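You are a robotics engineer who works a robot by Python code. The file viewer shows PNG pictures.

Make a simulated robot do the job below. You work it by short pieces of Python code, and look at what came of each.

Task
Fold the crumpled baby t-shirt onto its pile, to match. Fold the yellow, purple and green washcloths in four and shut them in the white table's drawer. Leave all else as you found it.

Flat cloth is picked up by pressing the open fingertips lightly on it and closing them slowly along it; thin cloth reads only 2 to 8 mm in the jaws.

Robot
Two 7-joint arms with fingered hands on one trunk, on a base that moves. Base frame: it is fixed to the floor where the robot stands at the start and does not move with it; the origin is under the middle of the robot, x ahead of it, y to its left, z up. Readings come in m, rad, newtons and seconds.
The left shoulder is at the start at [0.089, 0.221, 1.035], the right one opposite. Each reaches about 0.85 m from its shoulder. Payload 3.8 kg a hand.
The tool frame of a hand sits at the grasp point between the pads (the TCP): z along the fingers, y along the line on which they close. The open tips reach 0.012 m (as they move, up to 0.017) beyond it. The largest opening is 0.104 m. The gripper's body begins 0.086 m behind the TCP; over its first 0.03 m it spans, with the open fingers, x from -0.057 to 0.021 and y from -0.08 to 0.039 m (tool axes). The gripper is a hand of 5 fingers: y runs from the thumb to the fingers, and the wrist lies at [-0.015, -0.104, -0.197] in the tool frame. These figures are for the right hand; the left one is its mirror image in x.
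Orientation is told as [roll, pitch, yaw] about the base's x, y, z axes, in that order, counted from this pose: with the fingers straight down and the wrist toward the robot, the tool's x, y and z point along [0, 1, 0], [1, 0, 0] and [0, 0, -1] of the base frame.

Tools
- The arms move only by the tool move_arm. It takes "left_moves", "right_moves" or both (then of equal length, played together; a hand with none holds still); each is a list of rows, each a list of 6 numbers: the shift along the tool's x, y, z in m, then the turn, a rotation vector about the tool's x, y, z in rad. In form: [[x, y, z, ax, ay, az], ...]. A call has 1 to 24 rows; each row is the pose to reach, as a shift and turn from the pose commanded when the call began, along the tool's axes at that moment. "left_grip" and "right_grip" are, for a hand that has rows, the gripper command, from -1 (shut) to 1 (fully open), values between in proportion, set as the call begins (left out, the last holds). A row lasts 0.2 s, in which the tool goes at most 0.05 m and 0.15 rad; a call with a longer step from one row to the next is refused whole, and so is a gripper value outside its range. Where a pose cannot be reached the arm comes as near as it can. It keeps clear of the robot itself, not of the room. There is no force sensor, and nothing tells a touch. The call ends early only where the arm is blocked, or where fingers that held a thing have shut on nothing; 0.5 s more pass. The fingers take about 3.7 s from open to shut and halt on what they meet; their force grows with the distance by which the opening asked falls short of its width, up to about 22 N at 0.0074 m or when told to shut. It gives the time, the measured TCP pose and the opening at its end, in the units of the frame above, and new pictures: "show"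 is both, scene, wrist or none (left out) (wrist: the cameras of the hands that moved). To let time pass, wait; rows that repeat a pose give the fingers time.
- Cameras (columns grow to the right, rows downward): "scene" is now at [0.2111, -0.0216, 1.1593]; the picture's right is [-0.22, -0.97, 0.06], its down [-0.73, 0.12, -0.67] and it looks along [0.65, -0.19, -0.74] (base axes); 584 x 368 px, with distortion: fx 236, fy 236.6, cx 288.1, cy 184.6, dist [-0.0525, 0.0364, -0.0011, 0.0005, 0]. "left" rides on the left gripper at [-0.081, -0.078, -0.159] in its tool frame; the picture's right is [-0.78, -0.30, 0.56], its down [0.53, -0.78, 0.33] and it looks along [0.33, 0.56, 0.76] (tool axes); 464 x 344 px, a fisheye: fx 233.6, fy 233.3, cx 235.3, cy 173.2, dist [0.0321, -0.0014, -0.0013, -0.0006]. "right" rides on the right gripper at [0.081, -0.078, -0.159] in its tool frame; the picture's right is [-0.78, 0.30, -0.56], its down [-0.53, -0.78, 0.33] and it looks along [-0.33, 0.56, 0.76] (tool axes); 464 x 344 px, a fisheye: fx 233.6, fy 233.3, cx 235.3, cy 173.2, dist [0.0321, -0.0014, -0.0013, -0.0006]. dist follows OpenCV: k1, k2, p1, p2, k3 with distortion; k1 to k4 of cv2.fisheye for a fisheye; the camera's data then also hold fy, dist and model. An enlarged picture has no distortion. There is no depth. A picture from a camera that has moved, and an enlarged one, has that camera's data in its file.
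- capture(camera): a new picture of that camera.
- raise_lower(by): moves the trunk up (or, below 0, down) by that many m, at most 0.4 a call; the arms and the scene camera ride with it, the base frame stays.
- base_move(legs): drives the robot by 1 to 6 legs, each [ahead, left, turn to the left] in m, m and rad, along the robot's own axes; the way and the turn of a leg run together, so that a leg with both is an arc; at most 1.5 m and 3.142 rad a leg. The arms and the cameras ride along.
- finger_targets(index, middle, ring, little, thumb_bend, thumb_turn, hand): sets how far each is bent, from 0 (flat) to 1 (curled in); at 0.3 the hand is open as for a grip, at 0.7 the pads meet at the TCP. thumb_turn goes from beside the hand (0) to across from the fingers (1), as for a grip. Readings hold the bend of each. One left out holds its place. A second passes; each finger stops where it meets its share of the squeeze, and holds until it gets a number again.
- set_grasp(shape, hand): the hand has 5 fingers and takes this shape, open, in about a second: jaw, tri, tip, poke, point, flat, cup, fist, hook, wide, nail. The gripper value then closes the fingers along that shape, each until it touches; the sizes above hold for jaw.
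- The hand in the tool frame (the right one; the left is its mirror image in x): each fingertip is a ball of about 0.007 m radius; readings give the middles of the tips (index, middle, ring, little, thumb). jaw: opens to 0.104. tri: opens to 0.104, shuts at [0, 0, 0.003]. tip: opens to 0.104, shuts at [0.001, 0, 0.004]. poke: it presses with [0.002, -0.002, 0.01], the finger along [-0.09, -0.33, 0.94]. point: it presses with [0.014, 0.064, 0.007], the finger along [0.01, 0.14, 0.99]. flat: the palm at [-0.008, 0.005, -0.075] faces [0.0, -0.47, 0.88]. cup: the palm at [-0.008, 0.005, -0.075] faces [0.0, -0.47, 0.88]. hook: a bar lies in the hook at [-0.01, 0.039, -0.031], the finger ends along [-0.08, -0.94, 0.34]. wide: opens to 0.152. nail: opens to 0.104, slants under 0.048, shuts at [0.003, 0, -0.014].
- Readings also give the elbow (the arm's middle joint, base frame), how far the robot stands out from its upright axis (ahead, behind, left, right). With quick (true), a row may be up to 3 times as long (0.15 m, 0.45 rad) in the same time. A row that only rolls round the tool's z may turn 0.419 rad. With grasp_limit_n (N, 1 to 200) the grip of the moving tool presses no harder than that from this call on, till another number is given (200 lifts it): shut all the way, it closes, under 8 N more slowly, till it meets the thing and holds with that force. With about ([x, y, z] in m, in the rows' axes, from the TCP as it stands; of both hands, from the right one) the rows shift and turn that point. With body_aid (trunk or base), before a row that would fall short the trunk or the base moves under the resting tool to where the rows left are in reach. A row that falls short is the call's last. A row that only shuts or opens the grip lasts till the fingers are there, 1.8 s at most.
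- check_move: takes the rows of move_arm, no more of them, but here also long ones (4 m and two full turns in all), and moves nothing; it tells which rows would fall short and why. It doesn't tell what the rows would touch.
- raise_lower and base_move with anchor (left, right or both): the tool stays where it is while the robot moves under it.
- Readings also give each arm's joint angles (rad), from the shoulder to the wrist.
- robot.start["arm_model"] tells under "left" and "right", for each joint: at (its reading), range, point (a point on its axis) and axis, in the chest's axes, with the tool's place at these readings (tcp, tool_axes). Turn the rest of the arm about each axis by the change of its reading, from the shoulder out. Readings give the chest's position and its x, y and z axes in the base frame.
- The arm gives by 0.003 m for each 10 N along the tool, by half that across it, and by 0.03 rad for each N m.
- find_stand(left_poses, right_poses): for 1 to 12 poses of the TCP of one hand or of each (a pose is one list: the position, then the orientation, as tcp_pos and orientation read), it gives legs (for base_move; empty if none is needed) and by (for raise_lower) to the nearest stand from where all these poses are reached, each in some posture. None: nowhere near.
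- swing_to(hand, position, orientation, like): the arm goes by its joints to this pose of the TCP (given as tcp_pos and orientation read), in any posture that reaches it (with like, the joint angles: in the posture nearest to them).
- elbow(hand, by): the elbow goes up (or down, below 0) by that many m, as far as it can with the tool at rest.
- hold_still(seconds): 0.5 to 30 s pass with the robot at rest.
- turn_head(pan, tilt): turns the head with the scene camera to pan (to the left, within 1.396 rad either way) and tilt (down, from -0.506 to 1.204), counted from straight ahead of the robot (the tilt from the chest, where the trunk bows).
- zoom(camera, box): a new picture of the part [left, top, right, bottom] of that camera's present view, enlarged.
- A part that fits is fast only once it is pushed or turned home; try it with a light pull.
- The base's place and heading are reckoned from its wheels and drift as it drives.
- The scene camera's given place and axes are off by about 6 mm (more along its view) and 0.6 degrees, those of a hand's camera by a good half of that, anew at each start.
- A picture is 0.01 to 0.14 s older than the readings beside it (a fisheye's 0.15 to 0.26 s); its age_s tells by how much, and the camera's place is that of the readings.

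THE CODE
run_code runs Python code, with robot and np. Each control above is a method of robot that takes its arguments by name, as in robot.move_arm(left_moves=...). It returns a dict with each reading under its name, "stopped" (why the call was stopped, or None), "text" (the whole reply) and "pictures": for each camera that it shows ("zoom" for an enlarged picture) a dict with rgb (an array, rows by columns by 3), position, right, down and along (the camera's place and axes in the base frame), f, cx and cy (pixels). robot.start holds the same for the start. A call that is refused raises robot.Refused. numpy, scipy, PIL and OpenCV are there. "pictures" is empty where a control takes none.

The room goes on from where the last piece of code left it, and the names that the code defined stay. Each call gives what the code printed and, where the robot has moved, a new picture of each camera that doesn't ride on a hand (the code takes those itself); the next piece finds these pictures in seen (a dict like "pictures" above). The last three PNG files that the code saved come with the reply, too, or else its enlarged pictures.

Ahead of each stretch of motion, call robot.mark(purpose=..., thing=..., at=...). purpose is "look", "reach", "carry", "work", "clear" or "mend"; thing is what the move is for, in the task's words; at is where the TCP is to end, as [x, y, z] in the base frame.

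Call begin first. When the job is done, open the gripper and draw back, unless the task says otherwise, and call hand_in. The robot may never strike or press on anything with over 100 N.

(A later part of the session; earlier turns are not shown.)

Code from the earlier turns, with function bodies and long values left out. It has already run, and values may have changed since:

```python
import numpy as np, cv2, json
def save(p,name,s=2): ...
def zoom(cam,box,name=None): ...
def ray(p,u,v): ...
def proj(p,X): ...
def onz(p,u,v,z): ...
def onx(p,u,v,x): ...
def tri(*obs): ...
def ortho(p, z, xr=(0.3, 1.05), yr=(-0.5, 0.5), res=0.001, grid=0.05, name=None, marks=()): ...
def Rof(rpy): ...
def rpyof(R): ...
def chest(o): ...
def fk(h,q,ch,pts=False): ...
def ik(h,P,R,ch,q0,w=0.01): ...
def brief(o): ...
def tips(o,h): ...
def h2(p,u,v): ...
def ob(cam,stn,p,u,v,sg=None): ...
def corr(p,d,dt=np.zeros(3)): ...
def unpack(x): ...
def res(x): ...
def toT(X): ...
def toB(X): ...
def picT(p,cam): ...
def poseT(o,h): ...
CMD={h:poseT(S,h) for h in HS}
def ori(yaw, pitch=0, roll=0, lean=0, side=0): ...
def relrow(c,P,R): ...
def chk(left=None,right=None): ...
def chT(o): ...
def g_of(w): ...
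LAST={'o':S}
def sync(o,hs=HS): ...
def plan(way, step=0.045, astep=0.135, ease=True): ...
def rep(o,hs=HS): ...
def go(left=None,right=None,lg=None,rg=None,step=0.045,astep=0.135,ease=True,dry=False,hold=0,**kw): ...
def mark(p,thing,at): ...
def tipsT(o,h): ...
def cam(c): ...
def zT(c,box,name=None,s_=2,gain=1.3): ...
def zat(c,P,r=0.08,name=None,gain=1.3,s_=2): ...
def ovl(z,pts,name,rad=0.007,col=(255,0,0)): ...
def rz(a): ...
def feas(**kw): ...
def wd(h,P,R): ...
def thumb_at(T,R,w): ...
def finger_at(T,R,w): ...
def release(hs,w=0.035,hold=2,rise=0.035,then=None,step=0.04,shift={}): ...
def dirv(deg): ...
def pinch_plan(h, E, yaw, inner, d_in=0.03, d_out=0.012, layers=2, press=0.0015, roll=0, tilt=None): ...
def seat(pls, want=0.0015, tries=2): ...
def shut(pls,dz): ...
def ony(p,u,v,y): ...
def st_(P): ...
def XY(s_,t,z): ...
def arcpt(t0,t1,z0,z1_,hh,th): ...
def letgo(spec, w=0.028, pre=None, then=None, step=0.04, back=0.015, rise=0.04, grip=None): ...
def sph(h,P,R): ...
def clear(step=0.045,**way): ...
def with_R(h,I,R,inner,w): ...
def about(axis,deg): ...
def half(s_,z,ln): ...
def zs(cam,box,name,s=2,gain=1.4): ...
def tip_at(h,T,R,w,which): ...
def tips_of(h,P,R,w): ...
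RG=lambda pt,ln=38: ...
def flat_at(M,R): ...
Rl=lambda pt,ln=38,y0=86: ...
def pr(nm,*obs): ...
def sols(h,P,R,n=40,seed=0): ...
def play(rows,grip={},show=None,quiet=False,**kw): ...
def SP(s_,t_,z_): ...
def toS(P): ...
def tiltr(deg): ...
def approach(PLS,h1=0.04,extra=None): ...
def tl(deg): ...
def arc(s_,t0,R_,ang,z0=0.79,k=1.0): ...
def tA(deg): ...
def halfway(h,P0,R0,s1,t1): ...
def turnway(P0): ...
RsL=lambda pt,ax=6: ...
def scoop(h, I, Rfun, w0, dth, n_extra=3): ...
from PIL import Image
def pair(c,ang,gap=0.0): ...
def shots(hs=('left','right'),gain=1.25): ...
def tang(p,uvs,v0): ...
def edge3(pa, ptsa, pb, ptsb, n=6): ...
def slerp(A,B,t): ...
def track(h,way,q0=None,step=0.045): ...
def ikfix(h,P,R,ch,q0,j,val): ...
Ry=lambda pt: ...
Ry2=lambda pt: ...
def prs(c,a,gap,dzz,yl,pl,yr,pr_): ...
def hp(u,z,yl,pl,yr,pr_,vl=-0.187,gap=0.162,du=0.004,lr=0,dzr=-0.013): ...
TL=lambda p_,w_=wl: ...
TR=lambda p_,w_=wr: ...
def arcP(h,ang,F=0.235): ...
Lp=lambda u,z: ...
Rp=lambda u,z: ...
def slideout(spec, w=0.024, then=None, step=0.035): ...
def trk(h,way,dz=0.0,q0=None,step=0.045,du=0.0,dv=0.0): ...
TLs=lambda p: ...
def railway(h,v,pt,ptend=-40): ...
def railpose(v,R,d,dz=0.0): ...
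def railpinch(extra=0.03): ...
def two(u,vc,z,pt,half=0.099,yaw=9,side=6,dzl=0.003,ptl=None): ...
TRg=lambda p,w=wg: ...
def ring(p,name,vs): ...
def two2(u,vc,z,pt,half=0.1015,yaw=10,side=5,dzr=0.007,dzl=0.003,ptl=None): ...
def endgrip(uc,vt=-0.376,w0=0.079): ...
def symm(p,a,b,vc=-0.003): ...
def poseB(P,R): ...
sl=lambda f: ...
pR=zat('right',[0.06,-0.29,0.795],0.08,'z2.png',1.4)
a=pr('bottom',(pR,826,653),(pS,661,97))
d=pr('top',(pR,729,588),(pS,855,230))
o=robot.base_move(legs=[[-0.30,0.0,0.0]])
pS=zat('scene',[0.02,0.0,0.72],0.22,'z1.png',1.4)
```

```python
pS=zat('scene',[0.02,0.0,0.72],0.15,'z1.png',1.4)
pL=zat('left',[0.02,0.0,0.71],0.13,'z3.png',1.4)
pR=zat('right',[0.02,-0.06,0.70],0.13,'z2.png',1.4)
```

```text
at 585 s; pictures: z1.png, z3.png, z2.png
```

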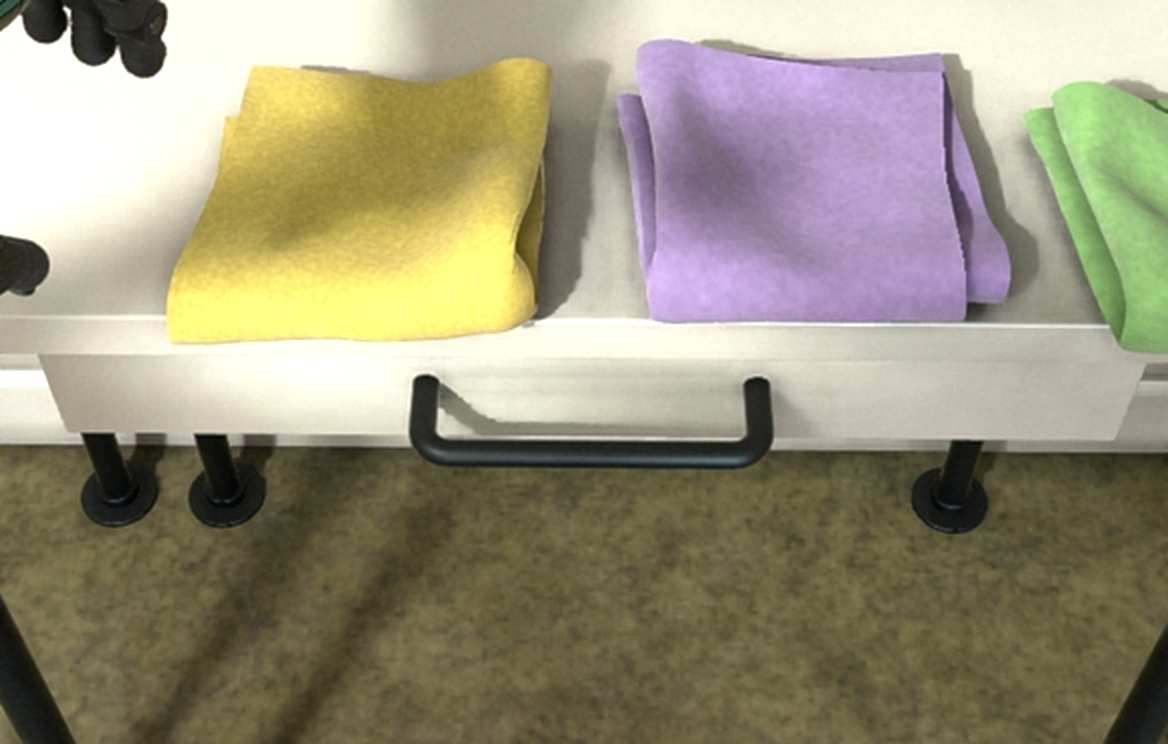

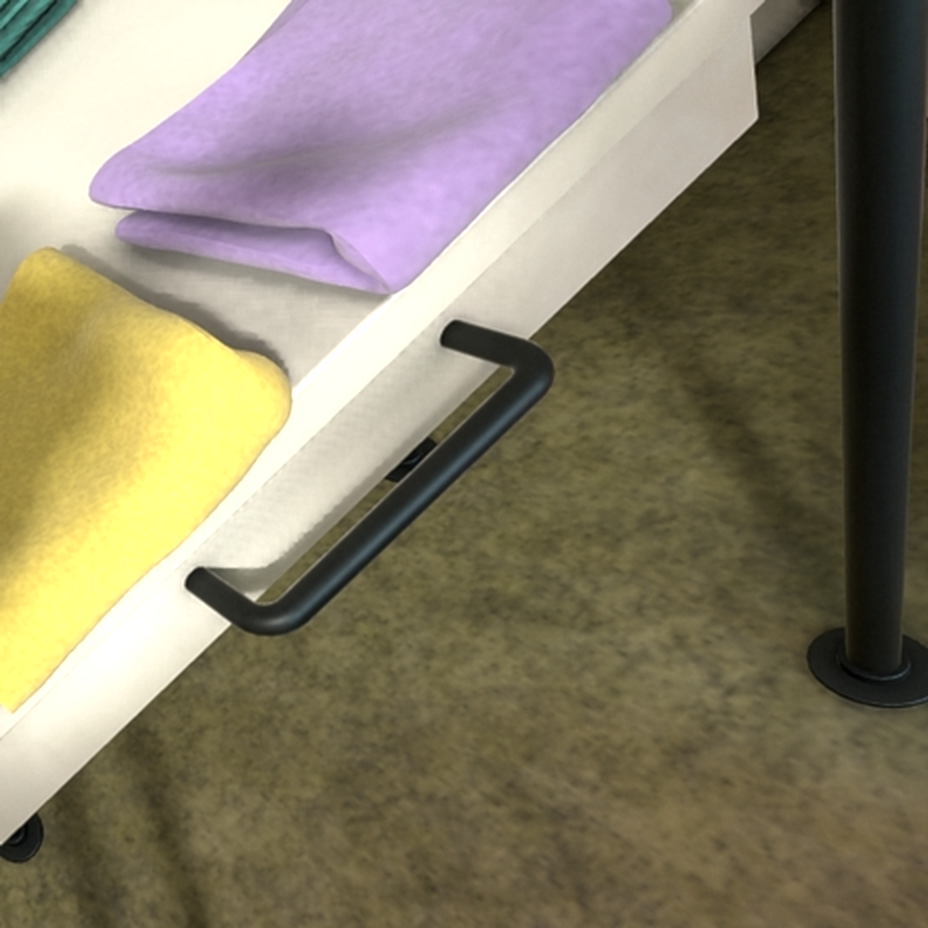

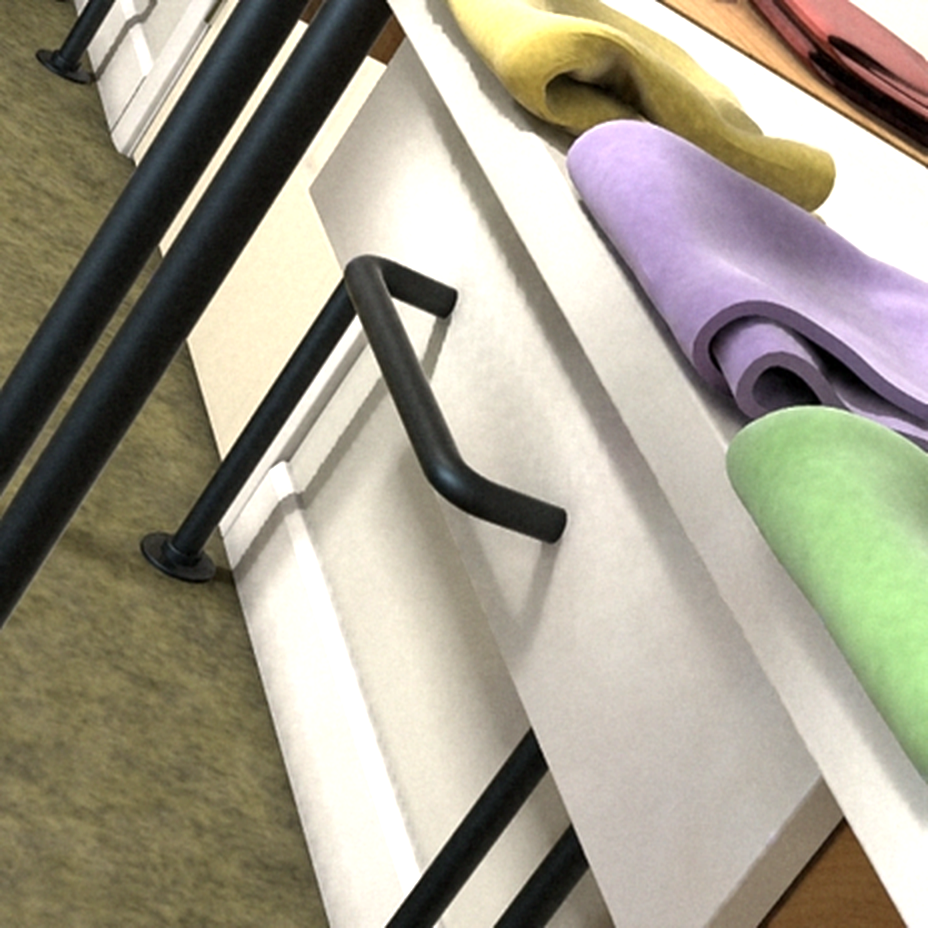

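```python
A=pr('left foot',(pS,426,386),(pL,197,579),(pR,449,303)); B=pr('right foot',(pS,758,389),(pL,452,333),(pR,556,524))
C=pr('left bend',(pS,429,445),(pL,268,620),(pR,364,273)); D=pr('right bend',(pS,754,447),(pL,534,368),(pR,455,482))
pr('front BL',(pS,68,432),(pR,310,190)); pr('front BR',(pS,1115,438),(pL,758,118))
print('edge S',[onz(pS,*q,0.783).round(3) for q in [(100,316),(600,320),(1060,324)]])
print('edge L',[onz(pL,*q,0.783).round(3) for q in [(330,353),(480,212)]])
print('edge R',[onz(pR,*q,0.783).round(3) for q in [(560,165),(720,440)]])
print('under edge R',[onx(pR,*q,0.003).round(3) for q in [(500,205),(700,560)]])
print('bar px',np.linalg.norm(proj(pS,(C+D)/2+[0,0.01,0])[0]-proj(pS,(C+D)/2)[0]))
```

```text
left foot [0.036 0.07  0.694] [2.8 1.3 4.1]
right foot [ 0.035 -0.071  0.694] [2.7 0.8 3.2]
left bend [0.004 0.067 0.694] [1.4 1.2 2.6]
right bend [ 0.002 -0.067  0.695] [0.9 1.  1.7]
front BL [0.039 0.232 0.656] [3.4 3.4]
front BR [ 0.036 -0.234  0.652] [0. 0.]
edge S [array([-0.002,  0.183,  0.783]), array([-0.003, -0.003,  0.783]), array([-0.004, -0.174,  0.783])]
edge L [array([-0.002,  0.003,  0.783]), array([-0.003, -0.059,  0.783])]
edge R [array([ 0.002, -0.016,  0.783]), array([-0.007, -0.177,  0.783])]
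under edge R [array([0.003, 0.005, 0.757]), array([ 0.003, -0.186,  0.755])]
bar px 24.167705912082962
at 585 s; pictures: none, as the robot has not moved
```

```python
Rh=ori(6,-68); BAR=np.array([0.0,0.012,0.694])
hp=lambda du,R=Rh,d=0.011:(BAR+np.array([du,0,0])+R[:,2]*d,R)
for dv in (0.2,0.25,0.3):
    CM=CMD['right']; CMD['right']=(CM[0]+[0,dv,0],CM[1])
    way=[(np.array([-0.13,-0.09,0.76]),ori(30,-55)),hp(-0.07),hp(0),hp(-0.15),hp(-0.30,ori(6,-55))]
    t=trk('right',way,dv=dv); CMD['right']=CM
    print(dv,t[:,7].max().round(4),t[:,8].max().round(3),'qmin',t[:,:7].min(0).round(2),'qmax',t[:,:7].max(0).round(2))
print(robot.find_stand(right_poses=[poseB(*hp(0)),poseB(*hp(-0.15)),poseB(*hp(-0.30,ori(6,-55))),poseB(np.array([0.0,-0.245,0.80]),ori(5,-43)),poseB(np.array([0.0,0.09,0.80]),ori(5,-43)),poseB(np.array([-0.12,-0.1,0.68]),ori(5,-15)),poseB(np.array([-0.12,0.1,0.68]),ori(5,-15))])['text'])
```

```text
0.2 0.0 0.0 qmin [-0.78 -0.33  0.2   1.1   2.41 -1.41 -2.77] qmax [ 0.13  1.03  0.32  1.8   2.5  -0.75 -1.73]
0.25 0.0 0.0 qmin [-0.75 -0.24  0.18  1.08  2.46 -1.43 -2.69] qmax [ 0.14  1.04  0.35  1.78  2.54 -0.81 -1.74]
0.3 0.0 0.0 qmin [-0.72 -0.14  0.17  1.02  2.49 -1.46 -2.63] qmax [ 0.16  1.05  0.41  1.74  2.58 -0.88 -1.75]
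legs: [[-0.15, 0.0, 0.0]]
by: -0.2
at 585 s; pictures: scene
```

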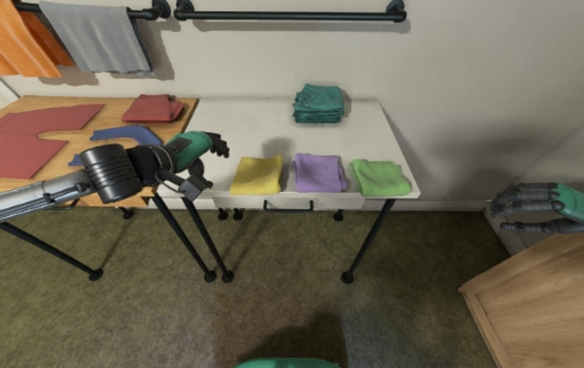

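```python
mark('reach',"white table's drawer",BAR)
o=robot.base_move(legs=[[0.0,0.27,0.0]]); LAST['o']=o; sync(o); brief(o); rep(o); print(toT([*o['robot x, y, heading'][:2],0]))
pS=zat('scene',[0.02,0.0,0.72],0.15,'z1.png',1.4)
pR=zat('right',[0.01,0.0,0.70],0.10,'z2.png',1.4)
try: pL=zat('left',[0.01,0.0,0.70],0.12,'z3.png',1.4)
except Exception as e: print(e)
```

```text
t 587.5 stopped None
  left [0.3442, 0.3694, 0.9069] [0.0, -0.38, -0.099] open 0.0596 q [1.054, 1.223, -1.19, 2.215, 0.45, -0.747, 1.0]
  right [0.4013, -0.2414, 0.8593] [0.012, -0.712, 1.365] open 0.0283 q [0.061, 1.079, 0.11, 1.145, 2.473, -1.517, -1.733]
  base [-0.1212, 0.0862, 0.248] chest [-0.1102, 0.0854, 1.1546] [0.9594, 0.2456, -0.1384] trunk [-0.227, 0.229]
  left T [-0.034  0.428  0.907] rpy [ -0.  -21.8 -20.7] err mm [0. 0. 0.] deg 0.0 open 0.0596
  right T [-0.137 -0.177  0.859] rpy [  0.7 -40.8  63.2] err mm [0. 0. 0.] deg 0.0 open 0.0283
[-0.556  0.275  0.   ]
at 588 s; pictures: scene, z1.png, z2.png, z3.png
```

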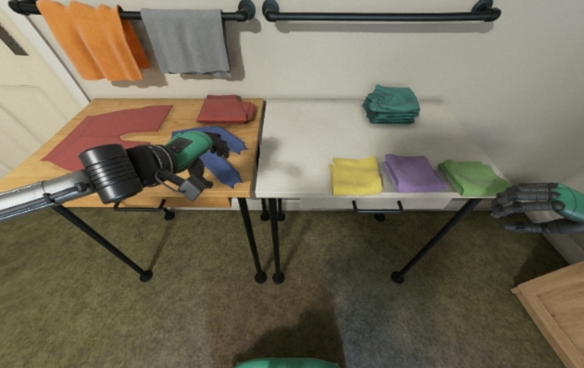

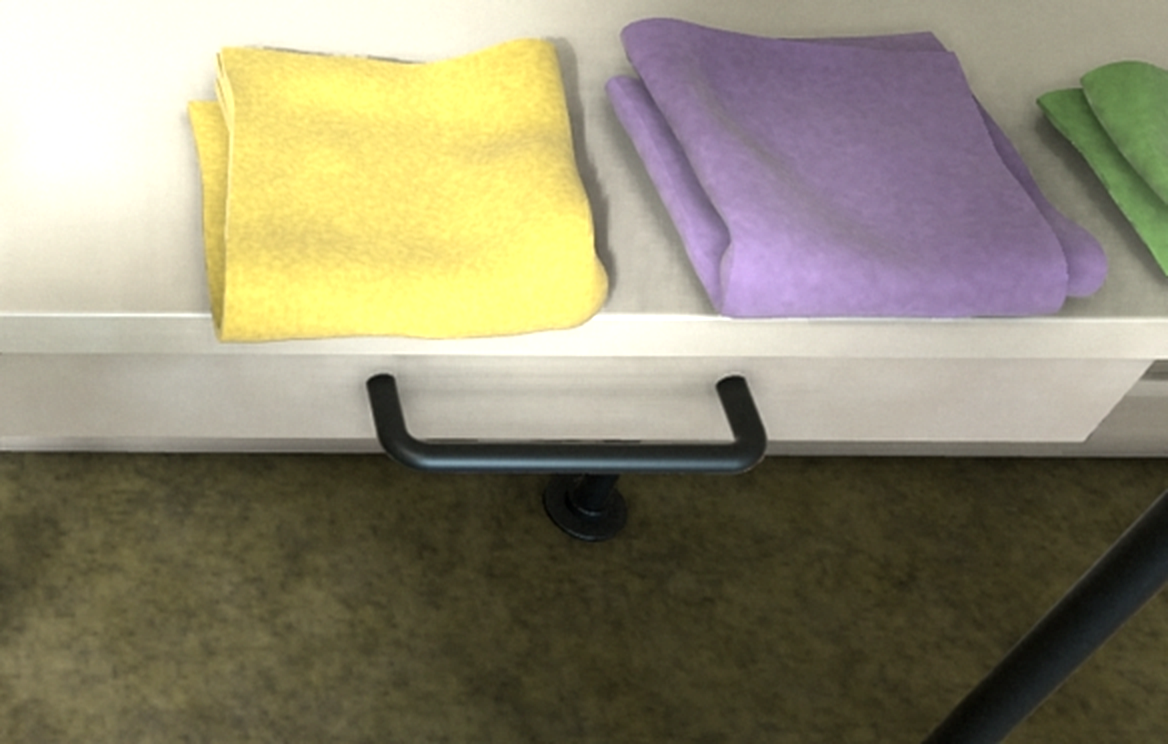

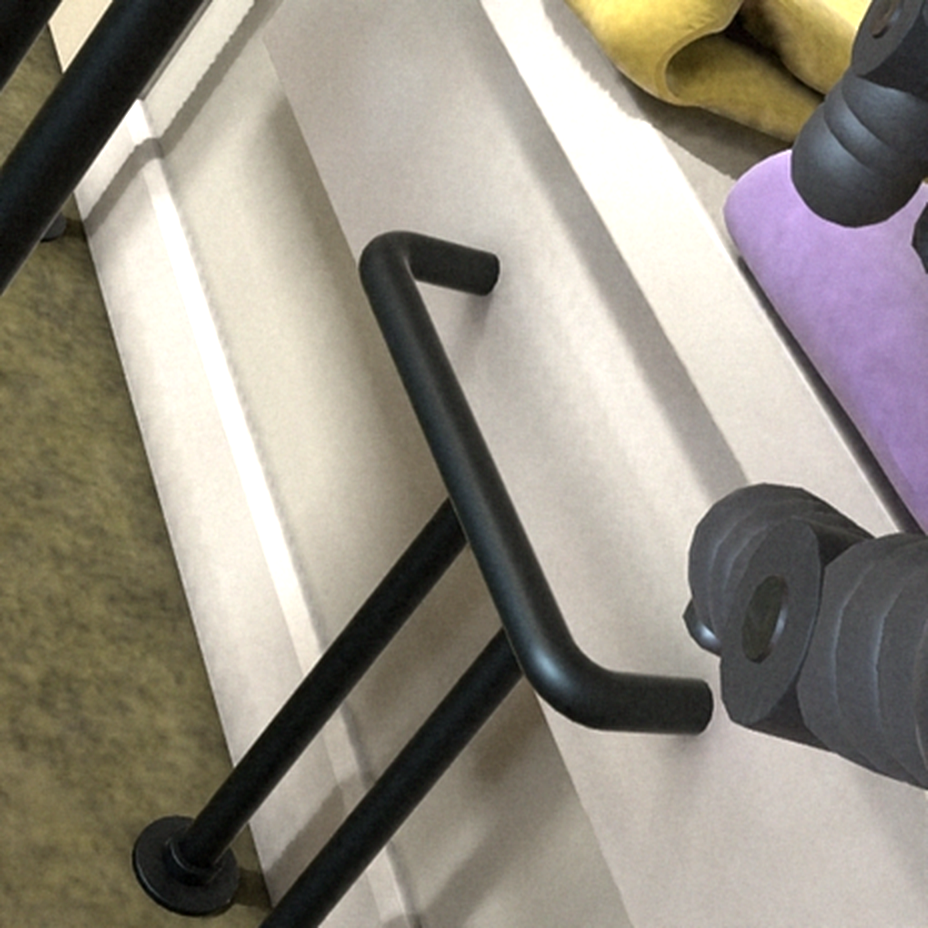

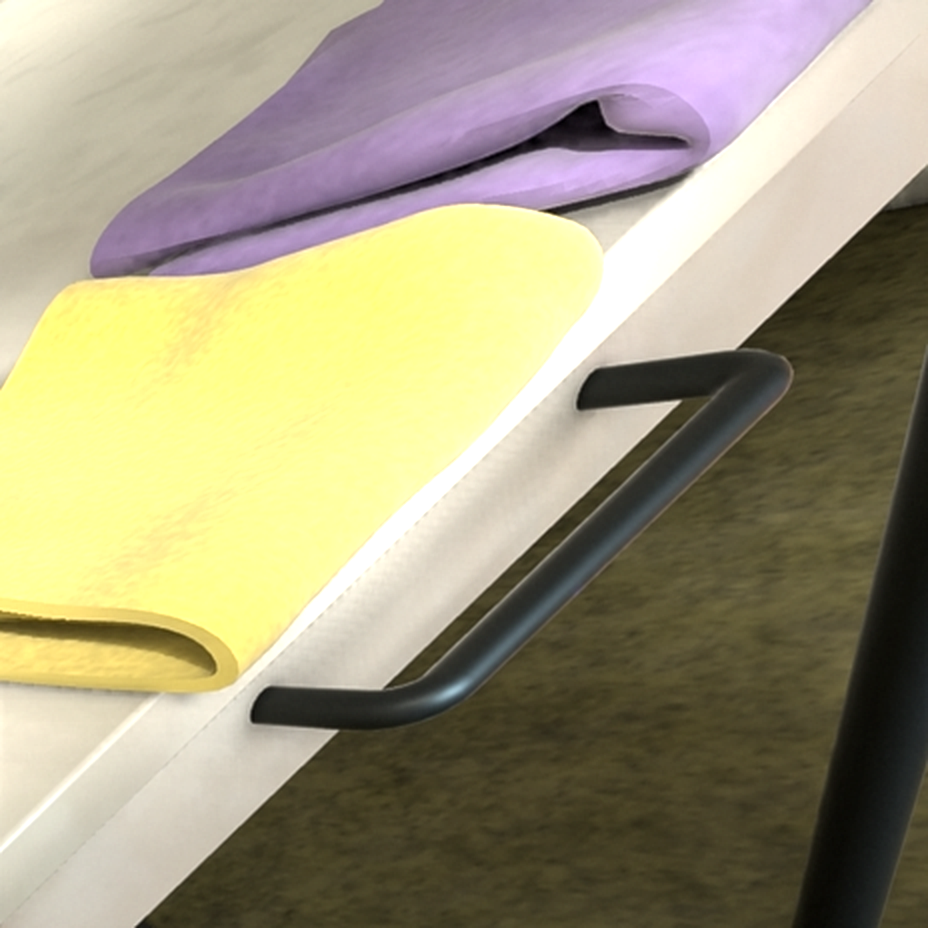

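```python
A=pr('left foot',(pS,381,385),(pL,260,705),(pR,490,274)); B=pr('right foot',(pS,731,387),(pL,587,388),(pR,700,706))
C=pr('left bend',(pS,405,450),(pL,425,700),(pR,392,260)); D=pr('right bend',(pS,746,451),(pL,762,375),(pR,567,685))
print('R on z',onz(pR,470,470,0.694).round(3),'edge S',[onz(pS,*q,0.783).round(3) for q in [(100,315),(650,316),(1140,319)]])
print('edge R',[onz(pR,*q,0.783).round(3) for q in [(690,185),(850,440)]])
Rh=ori(4,-68); BAR=np.array([0.0,0.012,0.694])
hp=lambda du,R=None,d=0.011:(BAR+np.array([du,0,0])+(Rh if R is None else R)[:,2]*d,Rh if R is None else R)
way=[(np.array([-0.135,-0.08,0.77]),ori(30,-55)),hp(-0.075,d=0.011),hp(0),hp(-0.15),hp(-0.32,ori(6,-58))]
print(feas(right=way)); print(trk('right',way)[[5,8,10,13,-1]].round(2))
```

```text
left foot [0.035 0.067 0.695] [2.2 0.6 2.6]
right foot [ 0.034 -0.074  0.694] [2.  0.3 1.7]
left bend [0.002 0.063 0.695] [2.4 2.7 3. ]
right bend [-0.    -0.069  0.694] [1.3 1.3 0.7]
R on z [ 0.001 -0.009  0.694] edge S [array([-0.002,  0.192,  0.783]), array([-0.003, -0.   ,  0.783]), array([-0.005, -0.172,  0.783])]
edge R [array([-0.006, -0.015,  0.783]), array([-0.007, -0.09 ,  0.783])]
True
[[-0.35  0.39  0.33  1.61  2.47 -0.85 -2.06  0.    0.  ]
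 [-0.09 -0.1   0.35  1.31  2.51 -0.88 -2.6   0.    0.  ]
 [ 0.18 -0.09  0.37  1.03  2.53 -0.88 -2.7   0.    0.  ]
 [-0.19 -0.16  0.38  1.38  2.54 -0.94 -2.64  0.    0.  ]
 [-0.74 -0.22  0.4   1.71  2.54 -1.04 -2.55  0.    0.  ]]
at 588 s; pictures: scene
```

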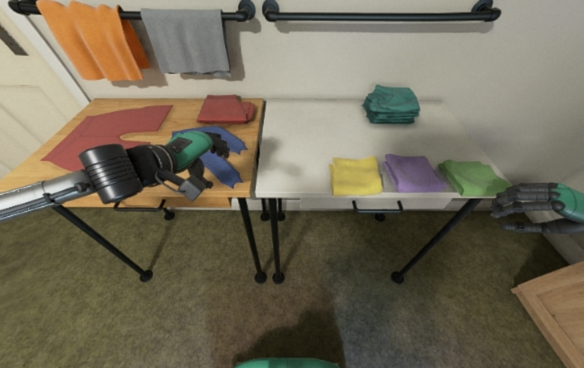

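```python
BAR=np.array([-0.002,0.010,0.694])
way=[(np.array([-0.135,-0.08,0.77]),ori(30,-55)),hp(-0.085),hp(-0.03)]
mark('reach',"white table's drawer",hp(0)[0])
o=go(right=way,rg=0.042,step=0.035)
pR2=zat('right',BAR,0.07,'z2.png',1.5)
im=pR2['rgb'].copy()
for v_ in np.arange(-0.06,0.061,0.01):
    uv=proj(pR2,[BAR[0],v_,BAR[2]])[0]; cv2.circle(im,(int(uv[0]),int(uv[1])),3,(255,0,0),-1)
Image.fromarray(im).save('z2.png'); print(tipsT(o,'right').round(3))
```

```text
t 590.4 rows 12 q2 [[0.063, -0.031]]
  right T [-0.022  0.013  0.691] rpy [  0.2 -68.1   4. ] err mm [-0.1  1.9  1. ] deg 0.2 open 0.0412
[[-0.008  0.019  0.716]
 [-0.006  0.003  0.715]
 [-0.009 -0.014  0.718]
 [-0.019 -0.031  0.723]
 [-0.03   0.012  0.663]]
at 590 s; pictures: scene, z2.png
```

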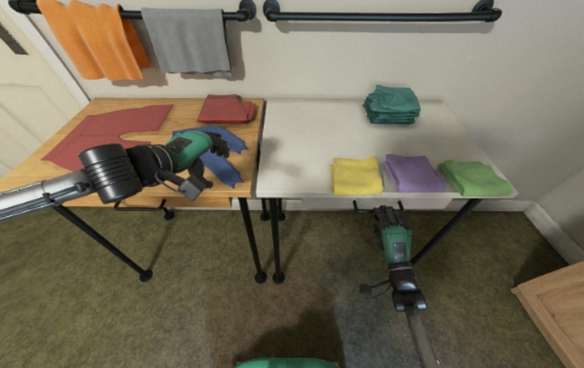

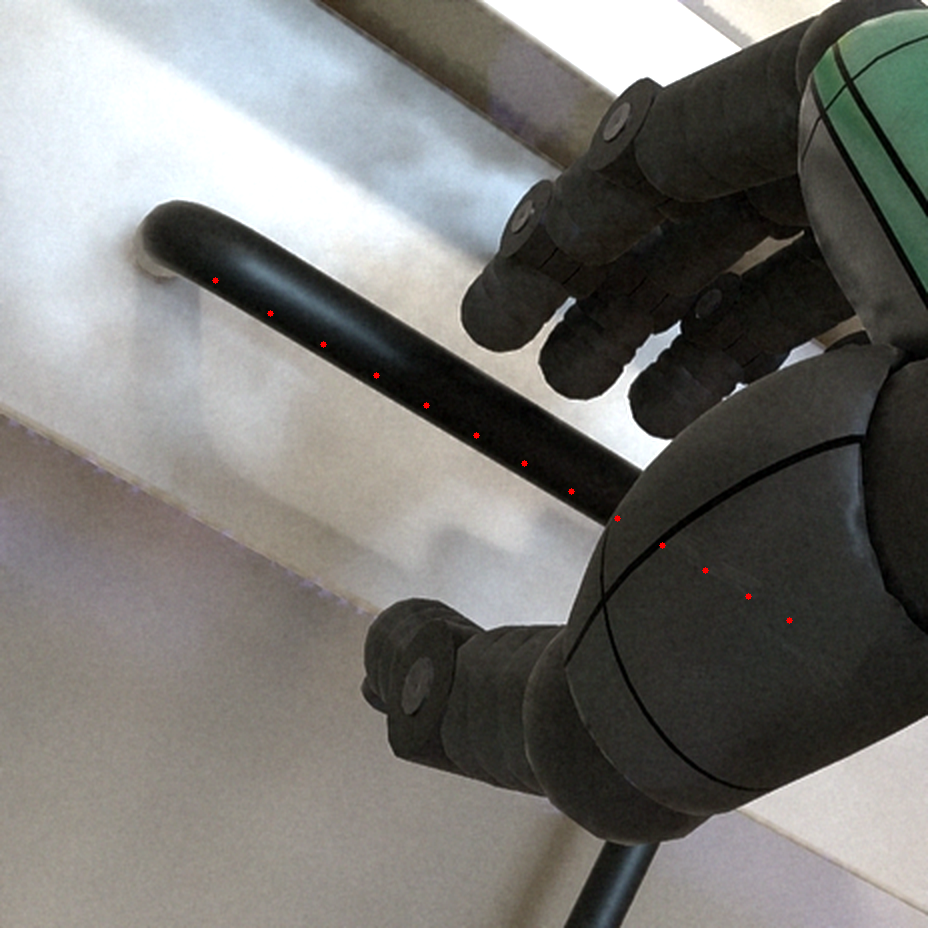

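```python
BAR=np.array([-0.002,0.010,0.6975])
mark('reach',"white table's drawer",hp(0)[0])
o=play({'right':[hp(-0.016),hp(-0.005),hp(0)]},quiet=True)
o=play({'right':[hp(0)]},{'right':0.0},grasp_limit_n=200)
print(tipsT(o,'right').round(3),o['right_bend'])
pR2=zat('right',BAR,0.07,'z2.png',1.8); pS=zat('scene',[0.0,0.0,0.71],0.10,'z1.png',1.4)
```

```text
t 593.7 rows 1 q2 [[0.164, -0.026]]
  right T [0.01  0.013 0.694] rpy [  0.1 -68.    4.2] err mm [1.5 1.9 0.8] deg 0.3 open 0.0
[[ 0.015  0.02   0.698]
 [ 0.014  0.002  0.694]
 [ 0.013 -0.014  0.697]
 [ 0.006 -0.03   0.709]
 [ 0.01   0.014  0.689]] [0.7, 0.72, 0.71, 0.69, 0.72, 1.0]
at 594 s; pictures: scene, z2.png, z1.png
```

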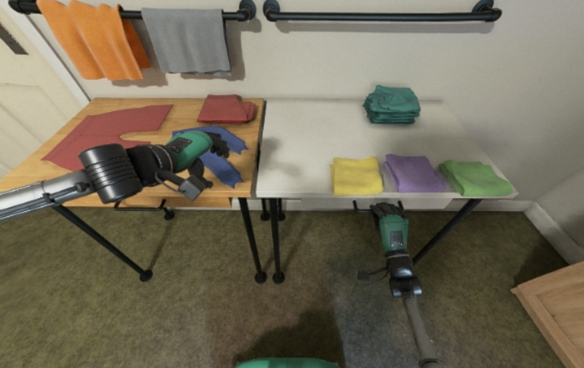

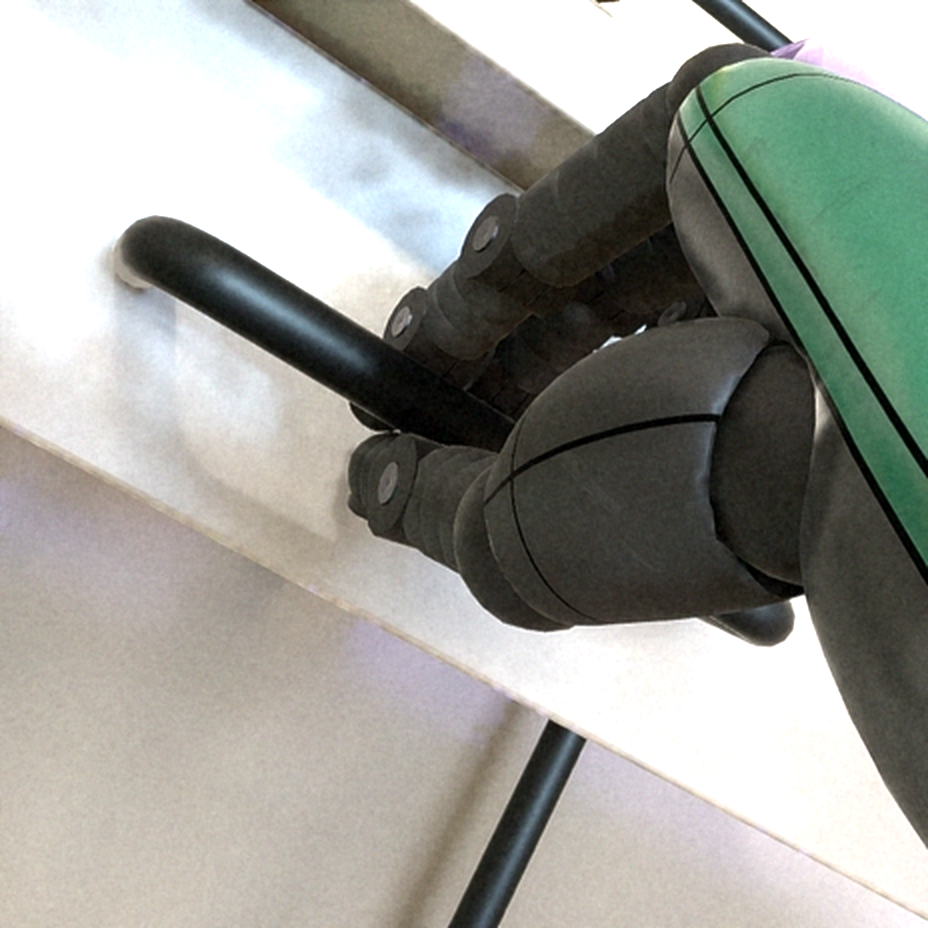

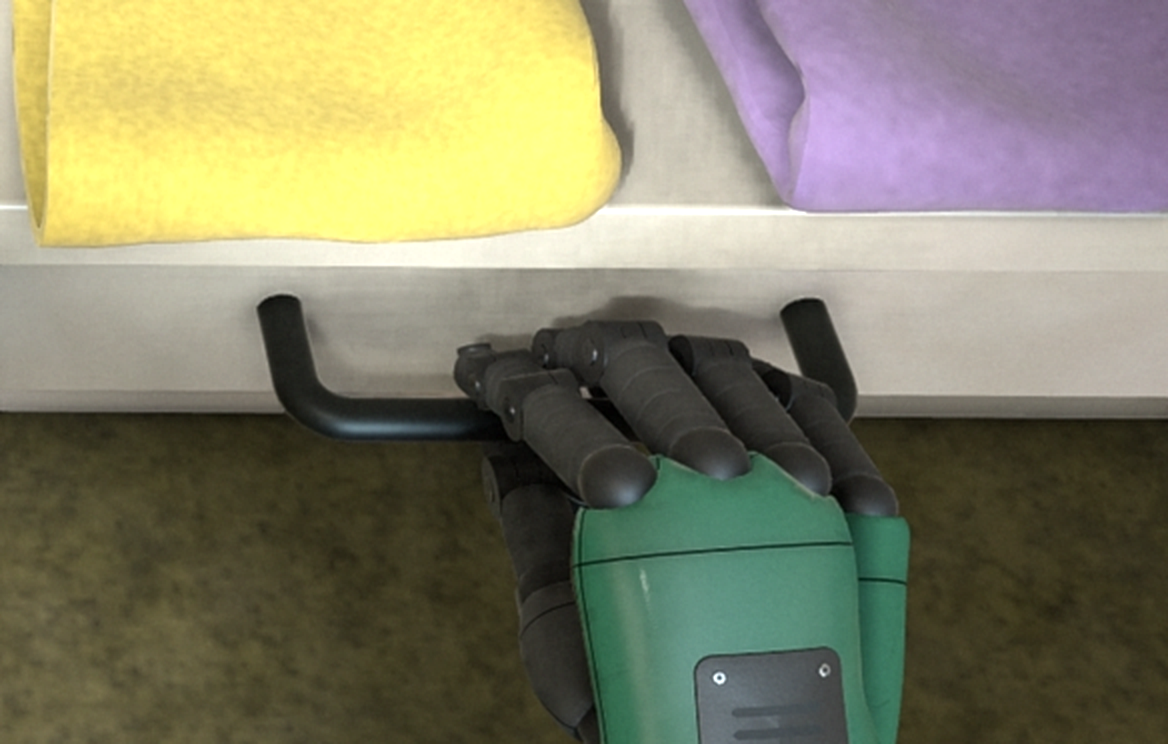

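```python
mark('work',"white table's drawer",hp(-0.27)[0])
o=play({'right':[hp(-d) for d in (0.003,0.008,0.015,0.024,0.036,0.05)]})
print(tipsT(o,'right').round(3),o['right_bend'])
pR2=zat('right',BAR+[-0.05,0,0],0.09,'z2.png',1.6); pS=zat('scene',[-0.03,0.0,0.71],0.18,'z1.png',1.4)
```

```text
t 595.4 rows 6 q2 [[-0.002, -0.026]]
  right T [-0.037  0.012  0.693] rpy [ -0.1 -67.8   4.1] err mm [4.6 1.5 0.1] deg 0.2 open 0.0
[[-0.031  0.021  0.698]
 [-0.035  0.003  0.693]
 [-0.034 -0.016  0.697]
 [-0.041 -0.03   0.709]
 [-0.037  0.013  0.689]] [0.69, 0.72, 0.71, 0.69, 0.72, 1.0]
at 595 s; pictures: scene, z2.png, z1.png
```

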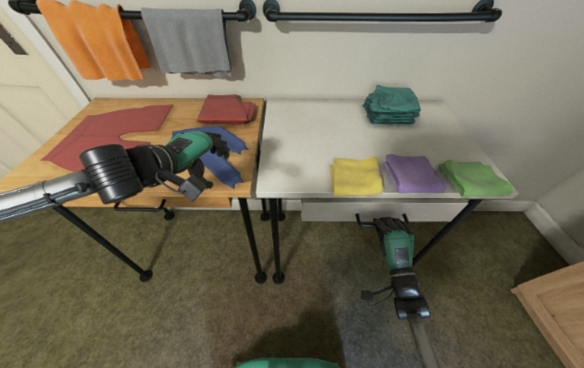

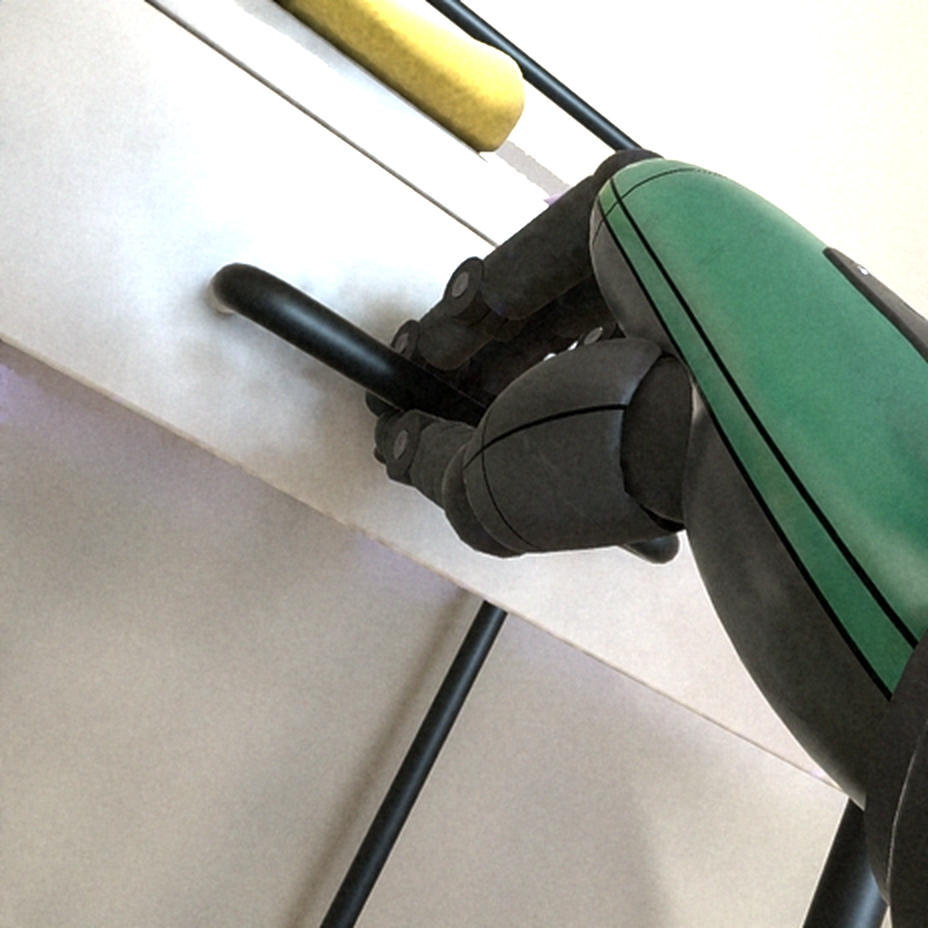

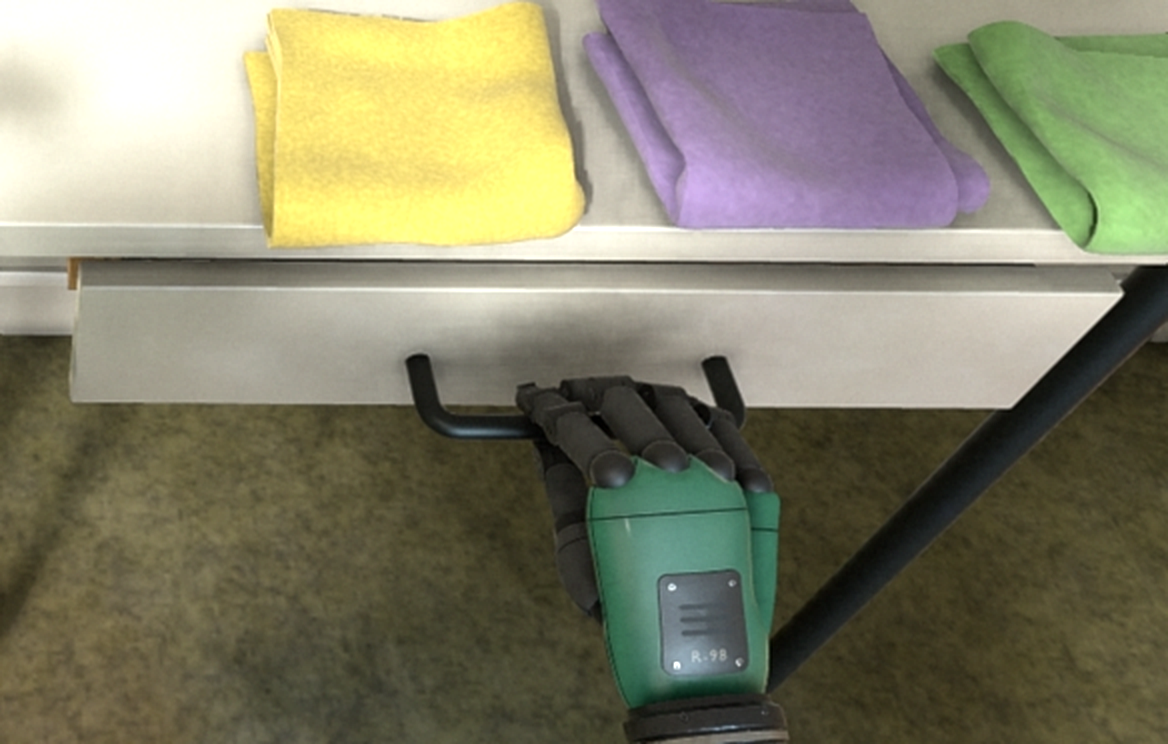

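```python
o=play({'right':[hp(-d) for d in (0.065,0.09,0.115,0.14,0.165,0.188,0.205,0.215)]})
print(tipsT(o,'right').round(3),o['right_bend'])
pS=zat('scene',[-0.08,0.0,0.71],0.2,'z1.png',1.4); shots(('left',))
```

```text
t 597.4 rows 8 q2 [[-0.473, -0.042]]
  right T [-0.201  0.014  0.693] rpy [ -0.6 -67.8   4.5] err mm [ 5.7  2.8 -0.5] deg 0.3 open 0.0
[[-0.194  0.02   0.696]
 [-0.199  0.004  0.693]
 [-0.198 -0.014  0.696]
 [-0.205 -0.03   0.708]
 [-0.201  0.014  0.689]] [0.69, 0.72, 0.71, 0.69, 0.72, 1.0]
at 597 s; pictures: scene, z1.png, left.png
```

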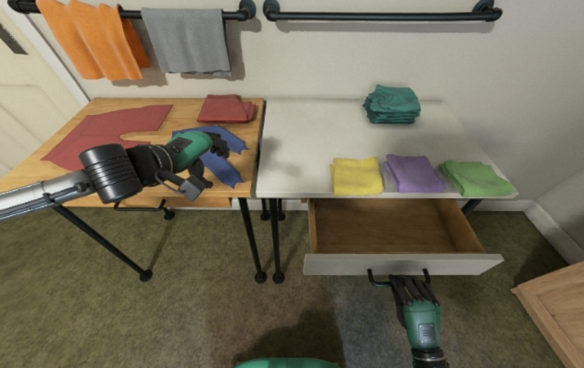

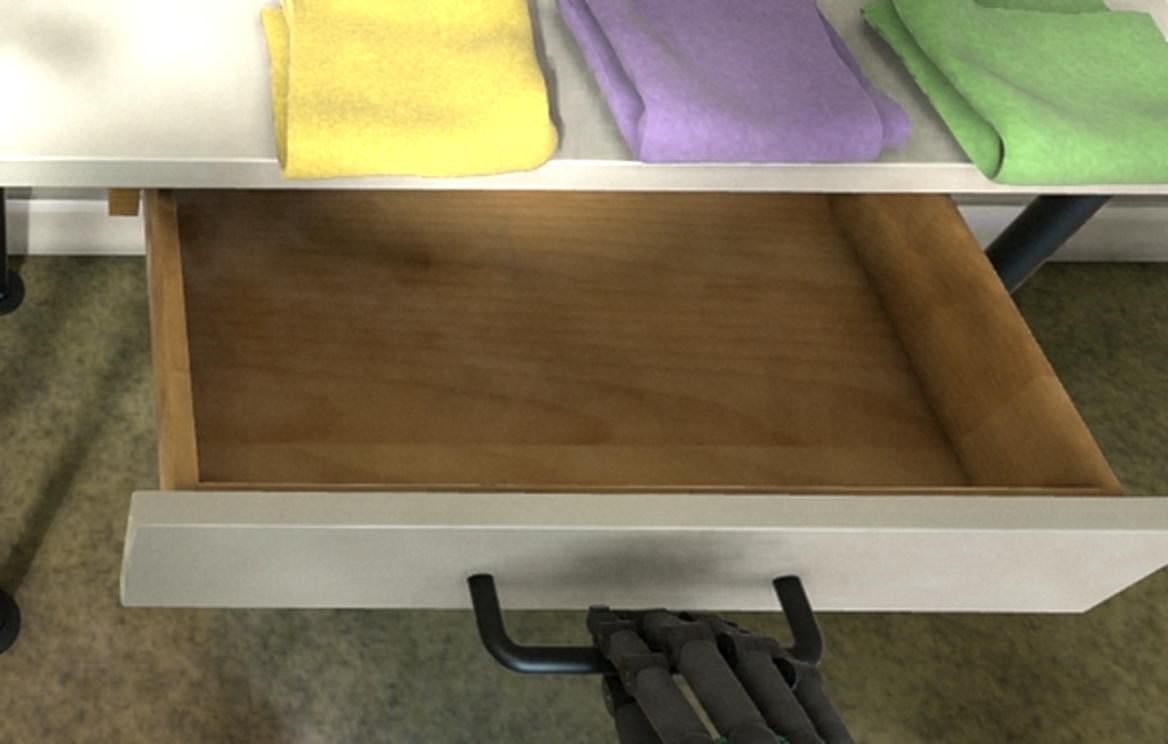

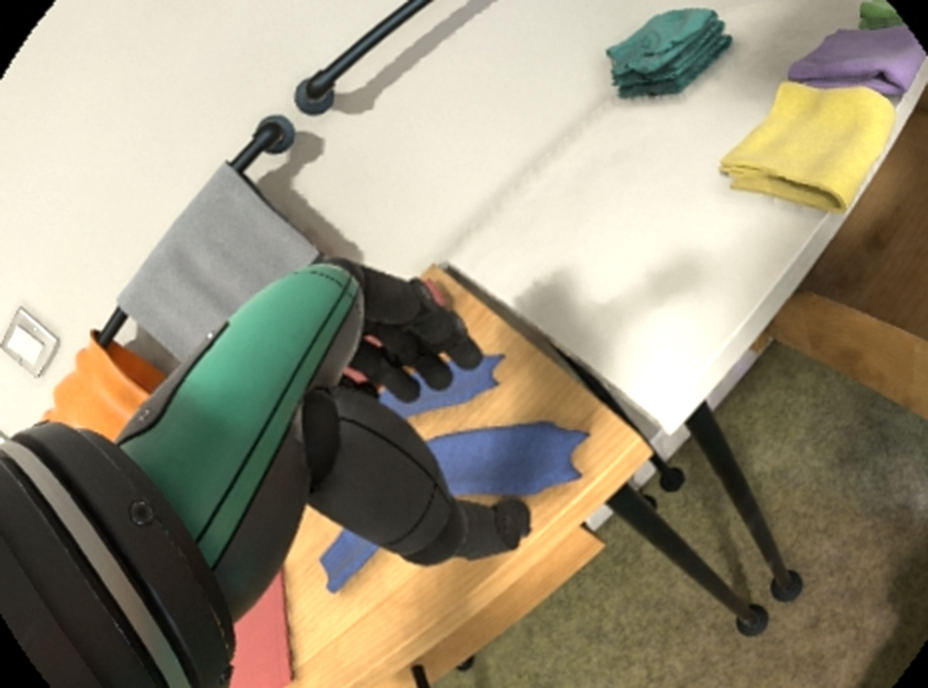

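```python
d=0.215
while d<0.299:
    o=play({'right':[hp(-(d+0.009)),hp(-(d+0.0175))]},quiet=True); d+=0.0175
    e=(poseT(o,'right')[0]-CMD['right'][0])*1000; print(round(d,4),e.round(1),o['right_bend'])
    if e[0]>9.0: break
print(o['right_joint angles'],toT(o['right_elbow']))
pS=zat('scene',[-0.12,0.0,0.71],0.22,'z1.png',1.4)
```

```text
0.2325 [ 5.9  2.4 -0.6] [0.7, 0.72, 0.71, 0.69, 0.72, 1.0]
0.25 [ 5.7  2.4 -0.4] [0.7, 0.72, 0.71, 0.69, 0.72, 1.0]
0.2675 [ 6.   2.6 -0.7] [0.7, 0.72, 0.71, 0.69, 0.72, 1.0]
0.285 [ 6.2  2.7 -0.7] [0.7, 0.72, 0.71, 0.7, 0.72, 1.0]
0.3025 [13.3  3.7 -1.2] [0.69, 0.72, 0.71, 0.68, 0.72, 1.0]
[-0.651, -0.075, 0.267, 1.553, 2.834, -1.136, -2.787] [-0.695  0.068  0.924]
at 602 s; pictures: scene, z1.png
```

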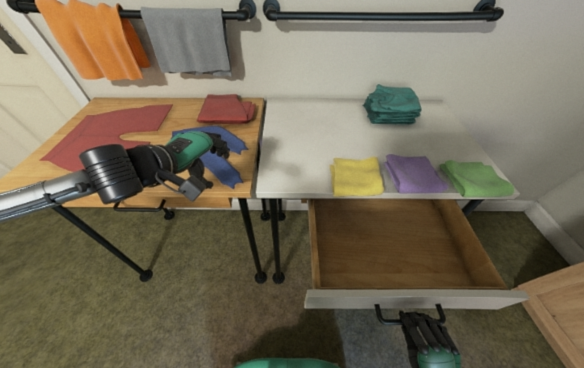

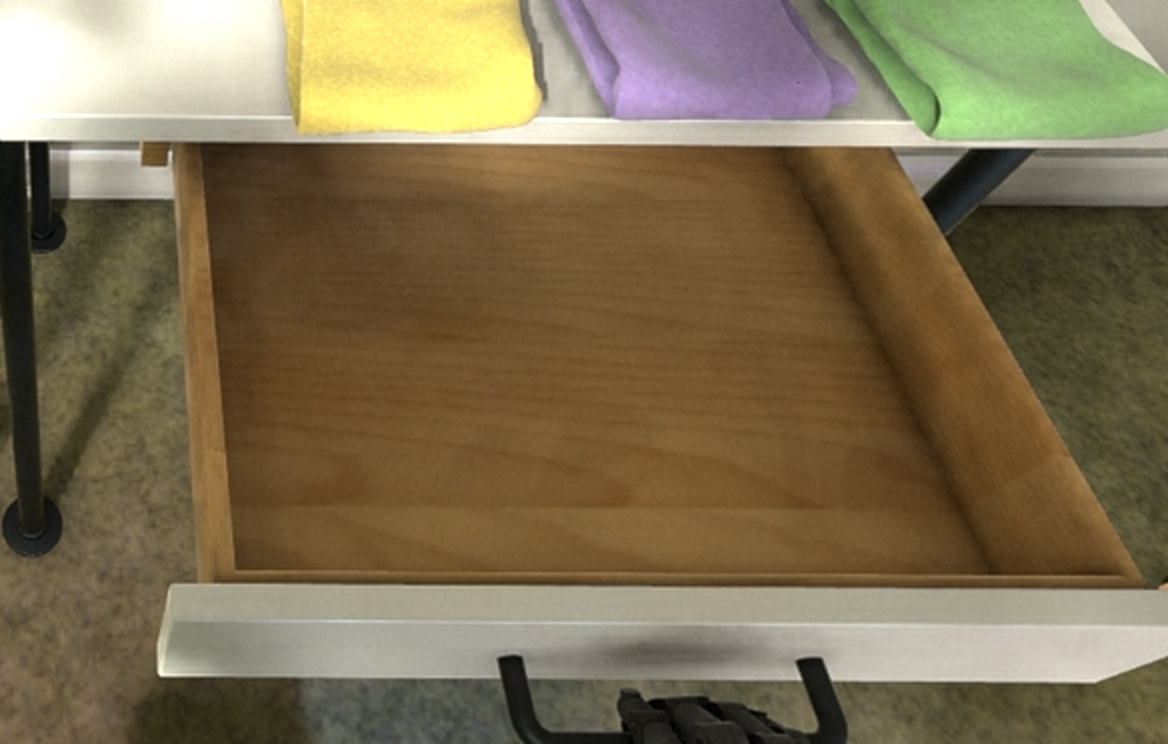

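```python
print('feet',[onz(pS,*q,0.694).round(3) for q in [(511,664),(810,666)]])
uF=onz(pS,511,664,0.694)[0]
a=onx(pS,600,622,uF); print('panel top',a.round(3),'inner edge',onz(pS,600,587,a[2]).round(3),'bottom',onx(pS,600,679,uF).round(3))
for zt in (0.735,0.745,0.75):
    print(zt,'L out',[onz(pS,*q,zt).round(3) for q in [(176,146),(200,582)]],'L in',[onz(pS,*q,zt).round(3) for q in [(202,146),(235,570)]],'R out',[onz(pS,*q,zt).round(3) for q in [(893,150),(1143,585)]],'front in',onz(pS,600,573,zt).round(3))
for vv in (-0.195,-0.2,-0.205,-0.21): print(vv,[ony(pS,*q,vv).round(3) for q in [(790,160),(880,335),(998,572)]])
pS2=zat('scene',[-0.2,-0.2,0.72],0.07,'z2.png',1.8); pS3=zat('scene',[-0.2,0.2,0.72],0.07,'z3.png',1.8)
```

```text
feet [array([-0.259,  0.07 ,  0.694]), array([-0.26 , -0.07 ,  0.694])]
panel top [-0.259  0.053  0.762] inner edge [-0.245  0.049  0.762] bottom [-0.259  0.018  0.665]
0.735 L out [array([0.014, 0.214, 0.735]), array([-0.234,  0.218,  0.735])] L in [array([0.014, 0.198, 0.735]), array([-0.229,  0.201,  0.735])] R out [array([ 0.011, -0.215,  0.735]), array([-0.237, -0.211,  0.735])] front in [-0.231  0.035  0.735]
0.745 L out [array([0.007, 0.215, 0.745]), array([-0.237,  0.219,  0.745])] L in [array([0.007, 0.2  , 0.745]), array([-0.232,  0.203,  0.745])] R out [array([ 0.003, -0.206,  0.745]), array([-0.24 , -0.202,  0.745])] front in [-0.234  0.039  0.745]
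0.75 L out [array([0.003, 0.215, 0.75 ]), array([-0.239,  0.219,  0.75 ])] L in [array([0.003, 0.2  , 0.75 ]), array([-0.234,  0.203,  0.75 ])] R out [array([-0.   , -0.201,  0.75 ]), array([-0.241, -0.198,  0.75 ])] front in [-0.235  0.041  0.75 ]
-0.195 [array([ 0.046, -0.195,  0.678]), array([-0.081, -0.195,  0.678]), array([-0.213, -0.195,  0.676])]
-0.2 [array([ 0.05 , -0.2  ,  0.672]), array([-0.078, -0.2  ,  0.672]), array([-0.211, -0.2  ,  0.669])]
-0.205 [array([ 0.055, -0.205,  0.666]), array([-0.074, -0.205,  0.666]), array([-0.209, -0.205,  0.663])]
-0.21 [array([ 0.06 , -0.21 ,  0.659]), array([-0.071, -0.21 ,  0.659]), array([-0.207, -0.21 ,  0.657])]
at 602 s; pictures: z2.png, z3.png
```

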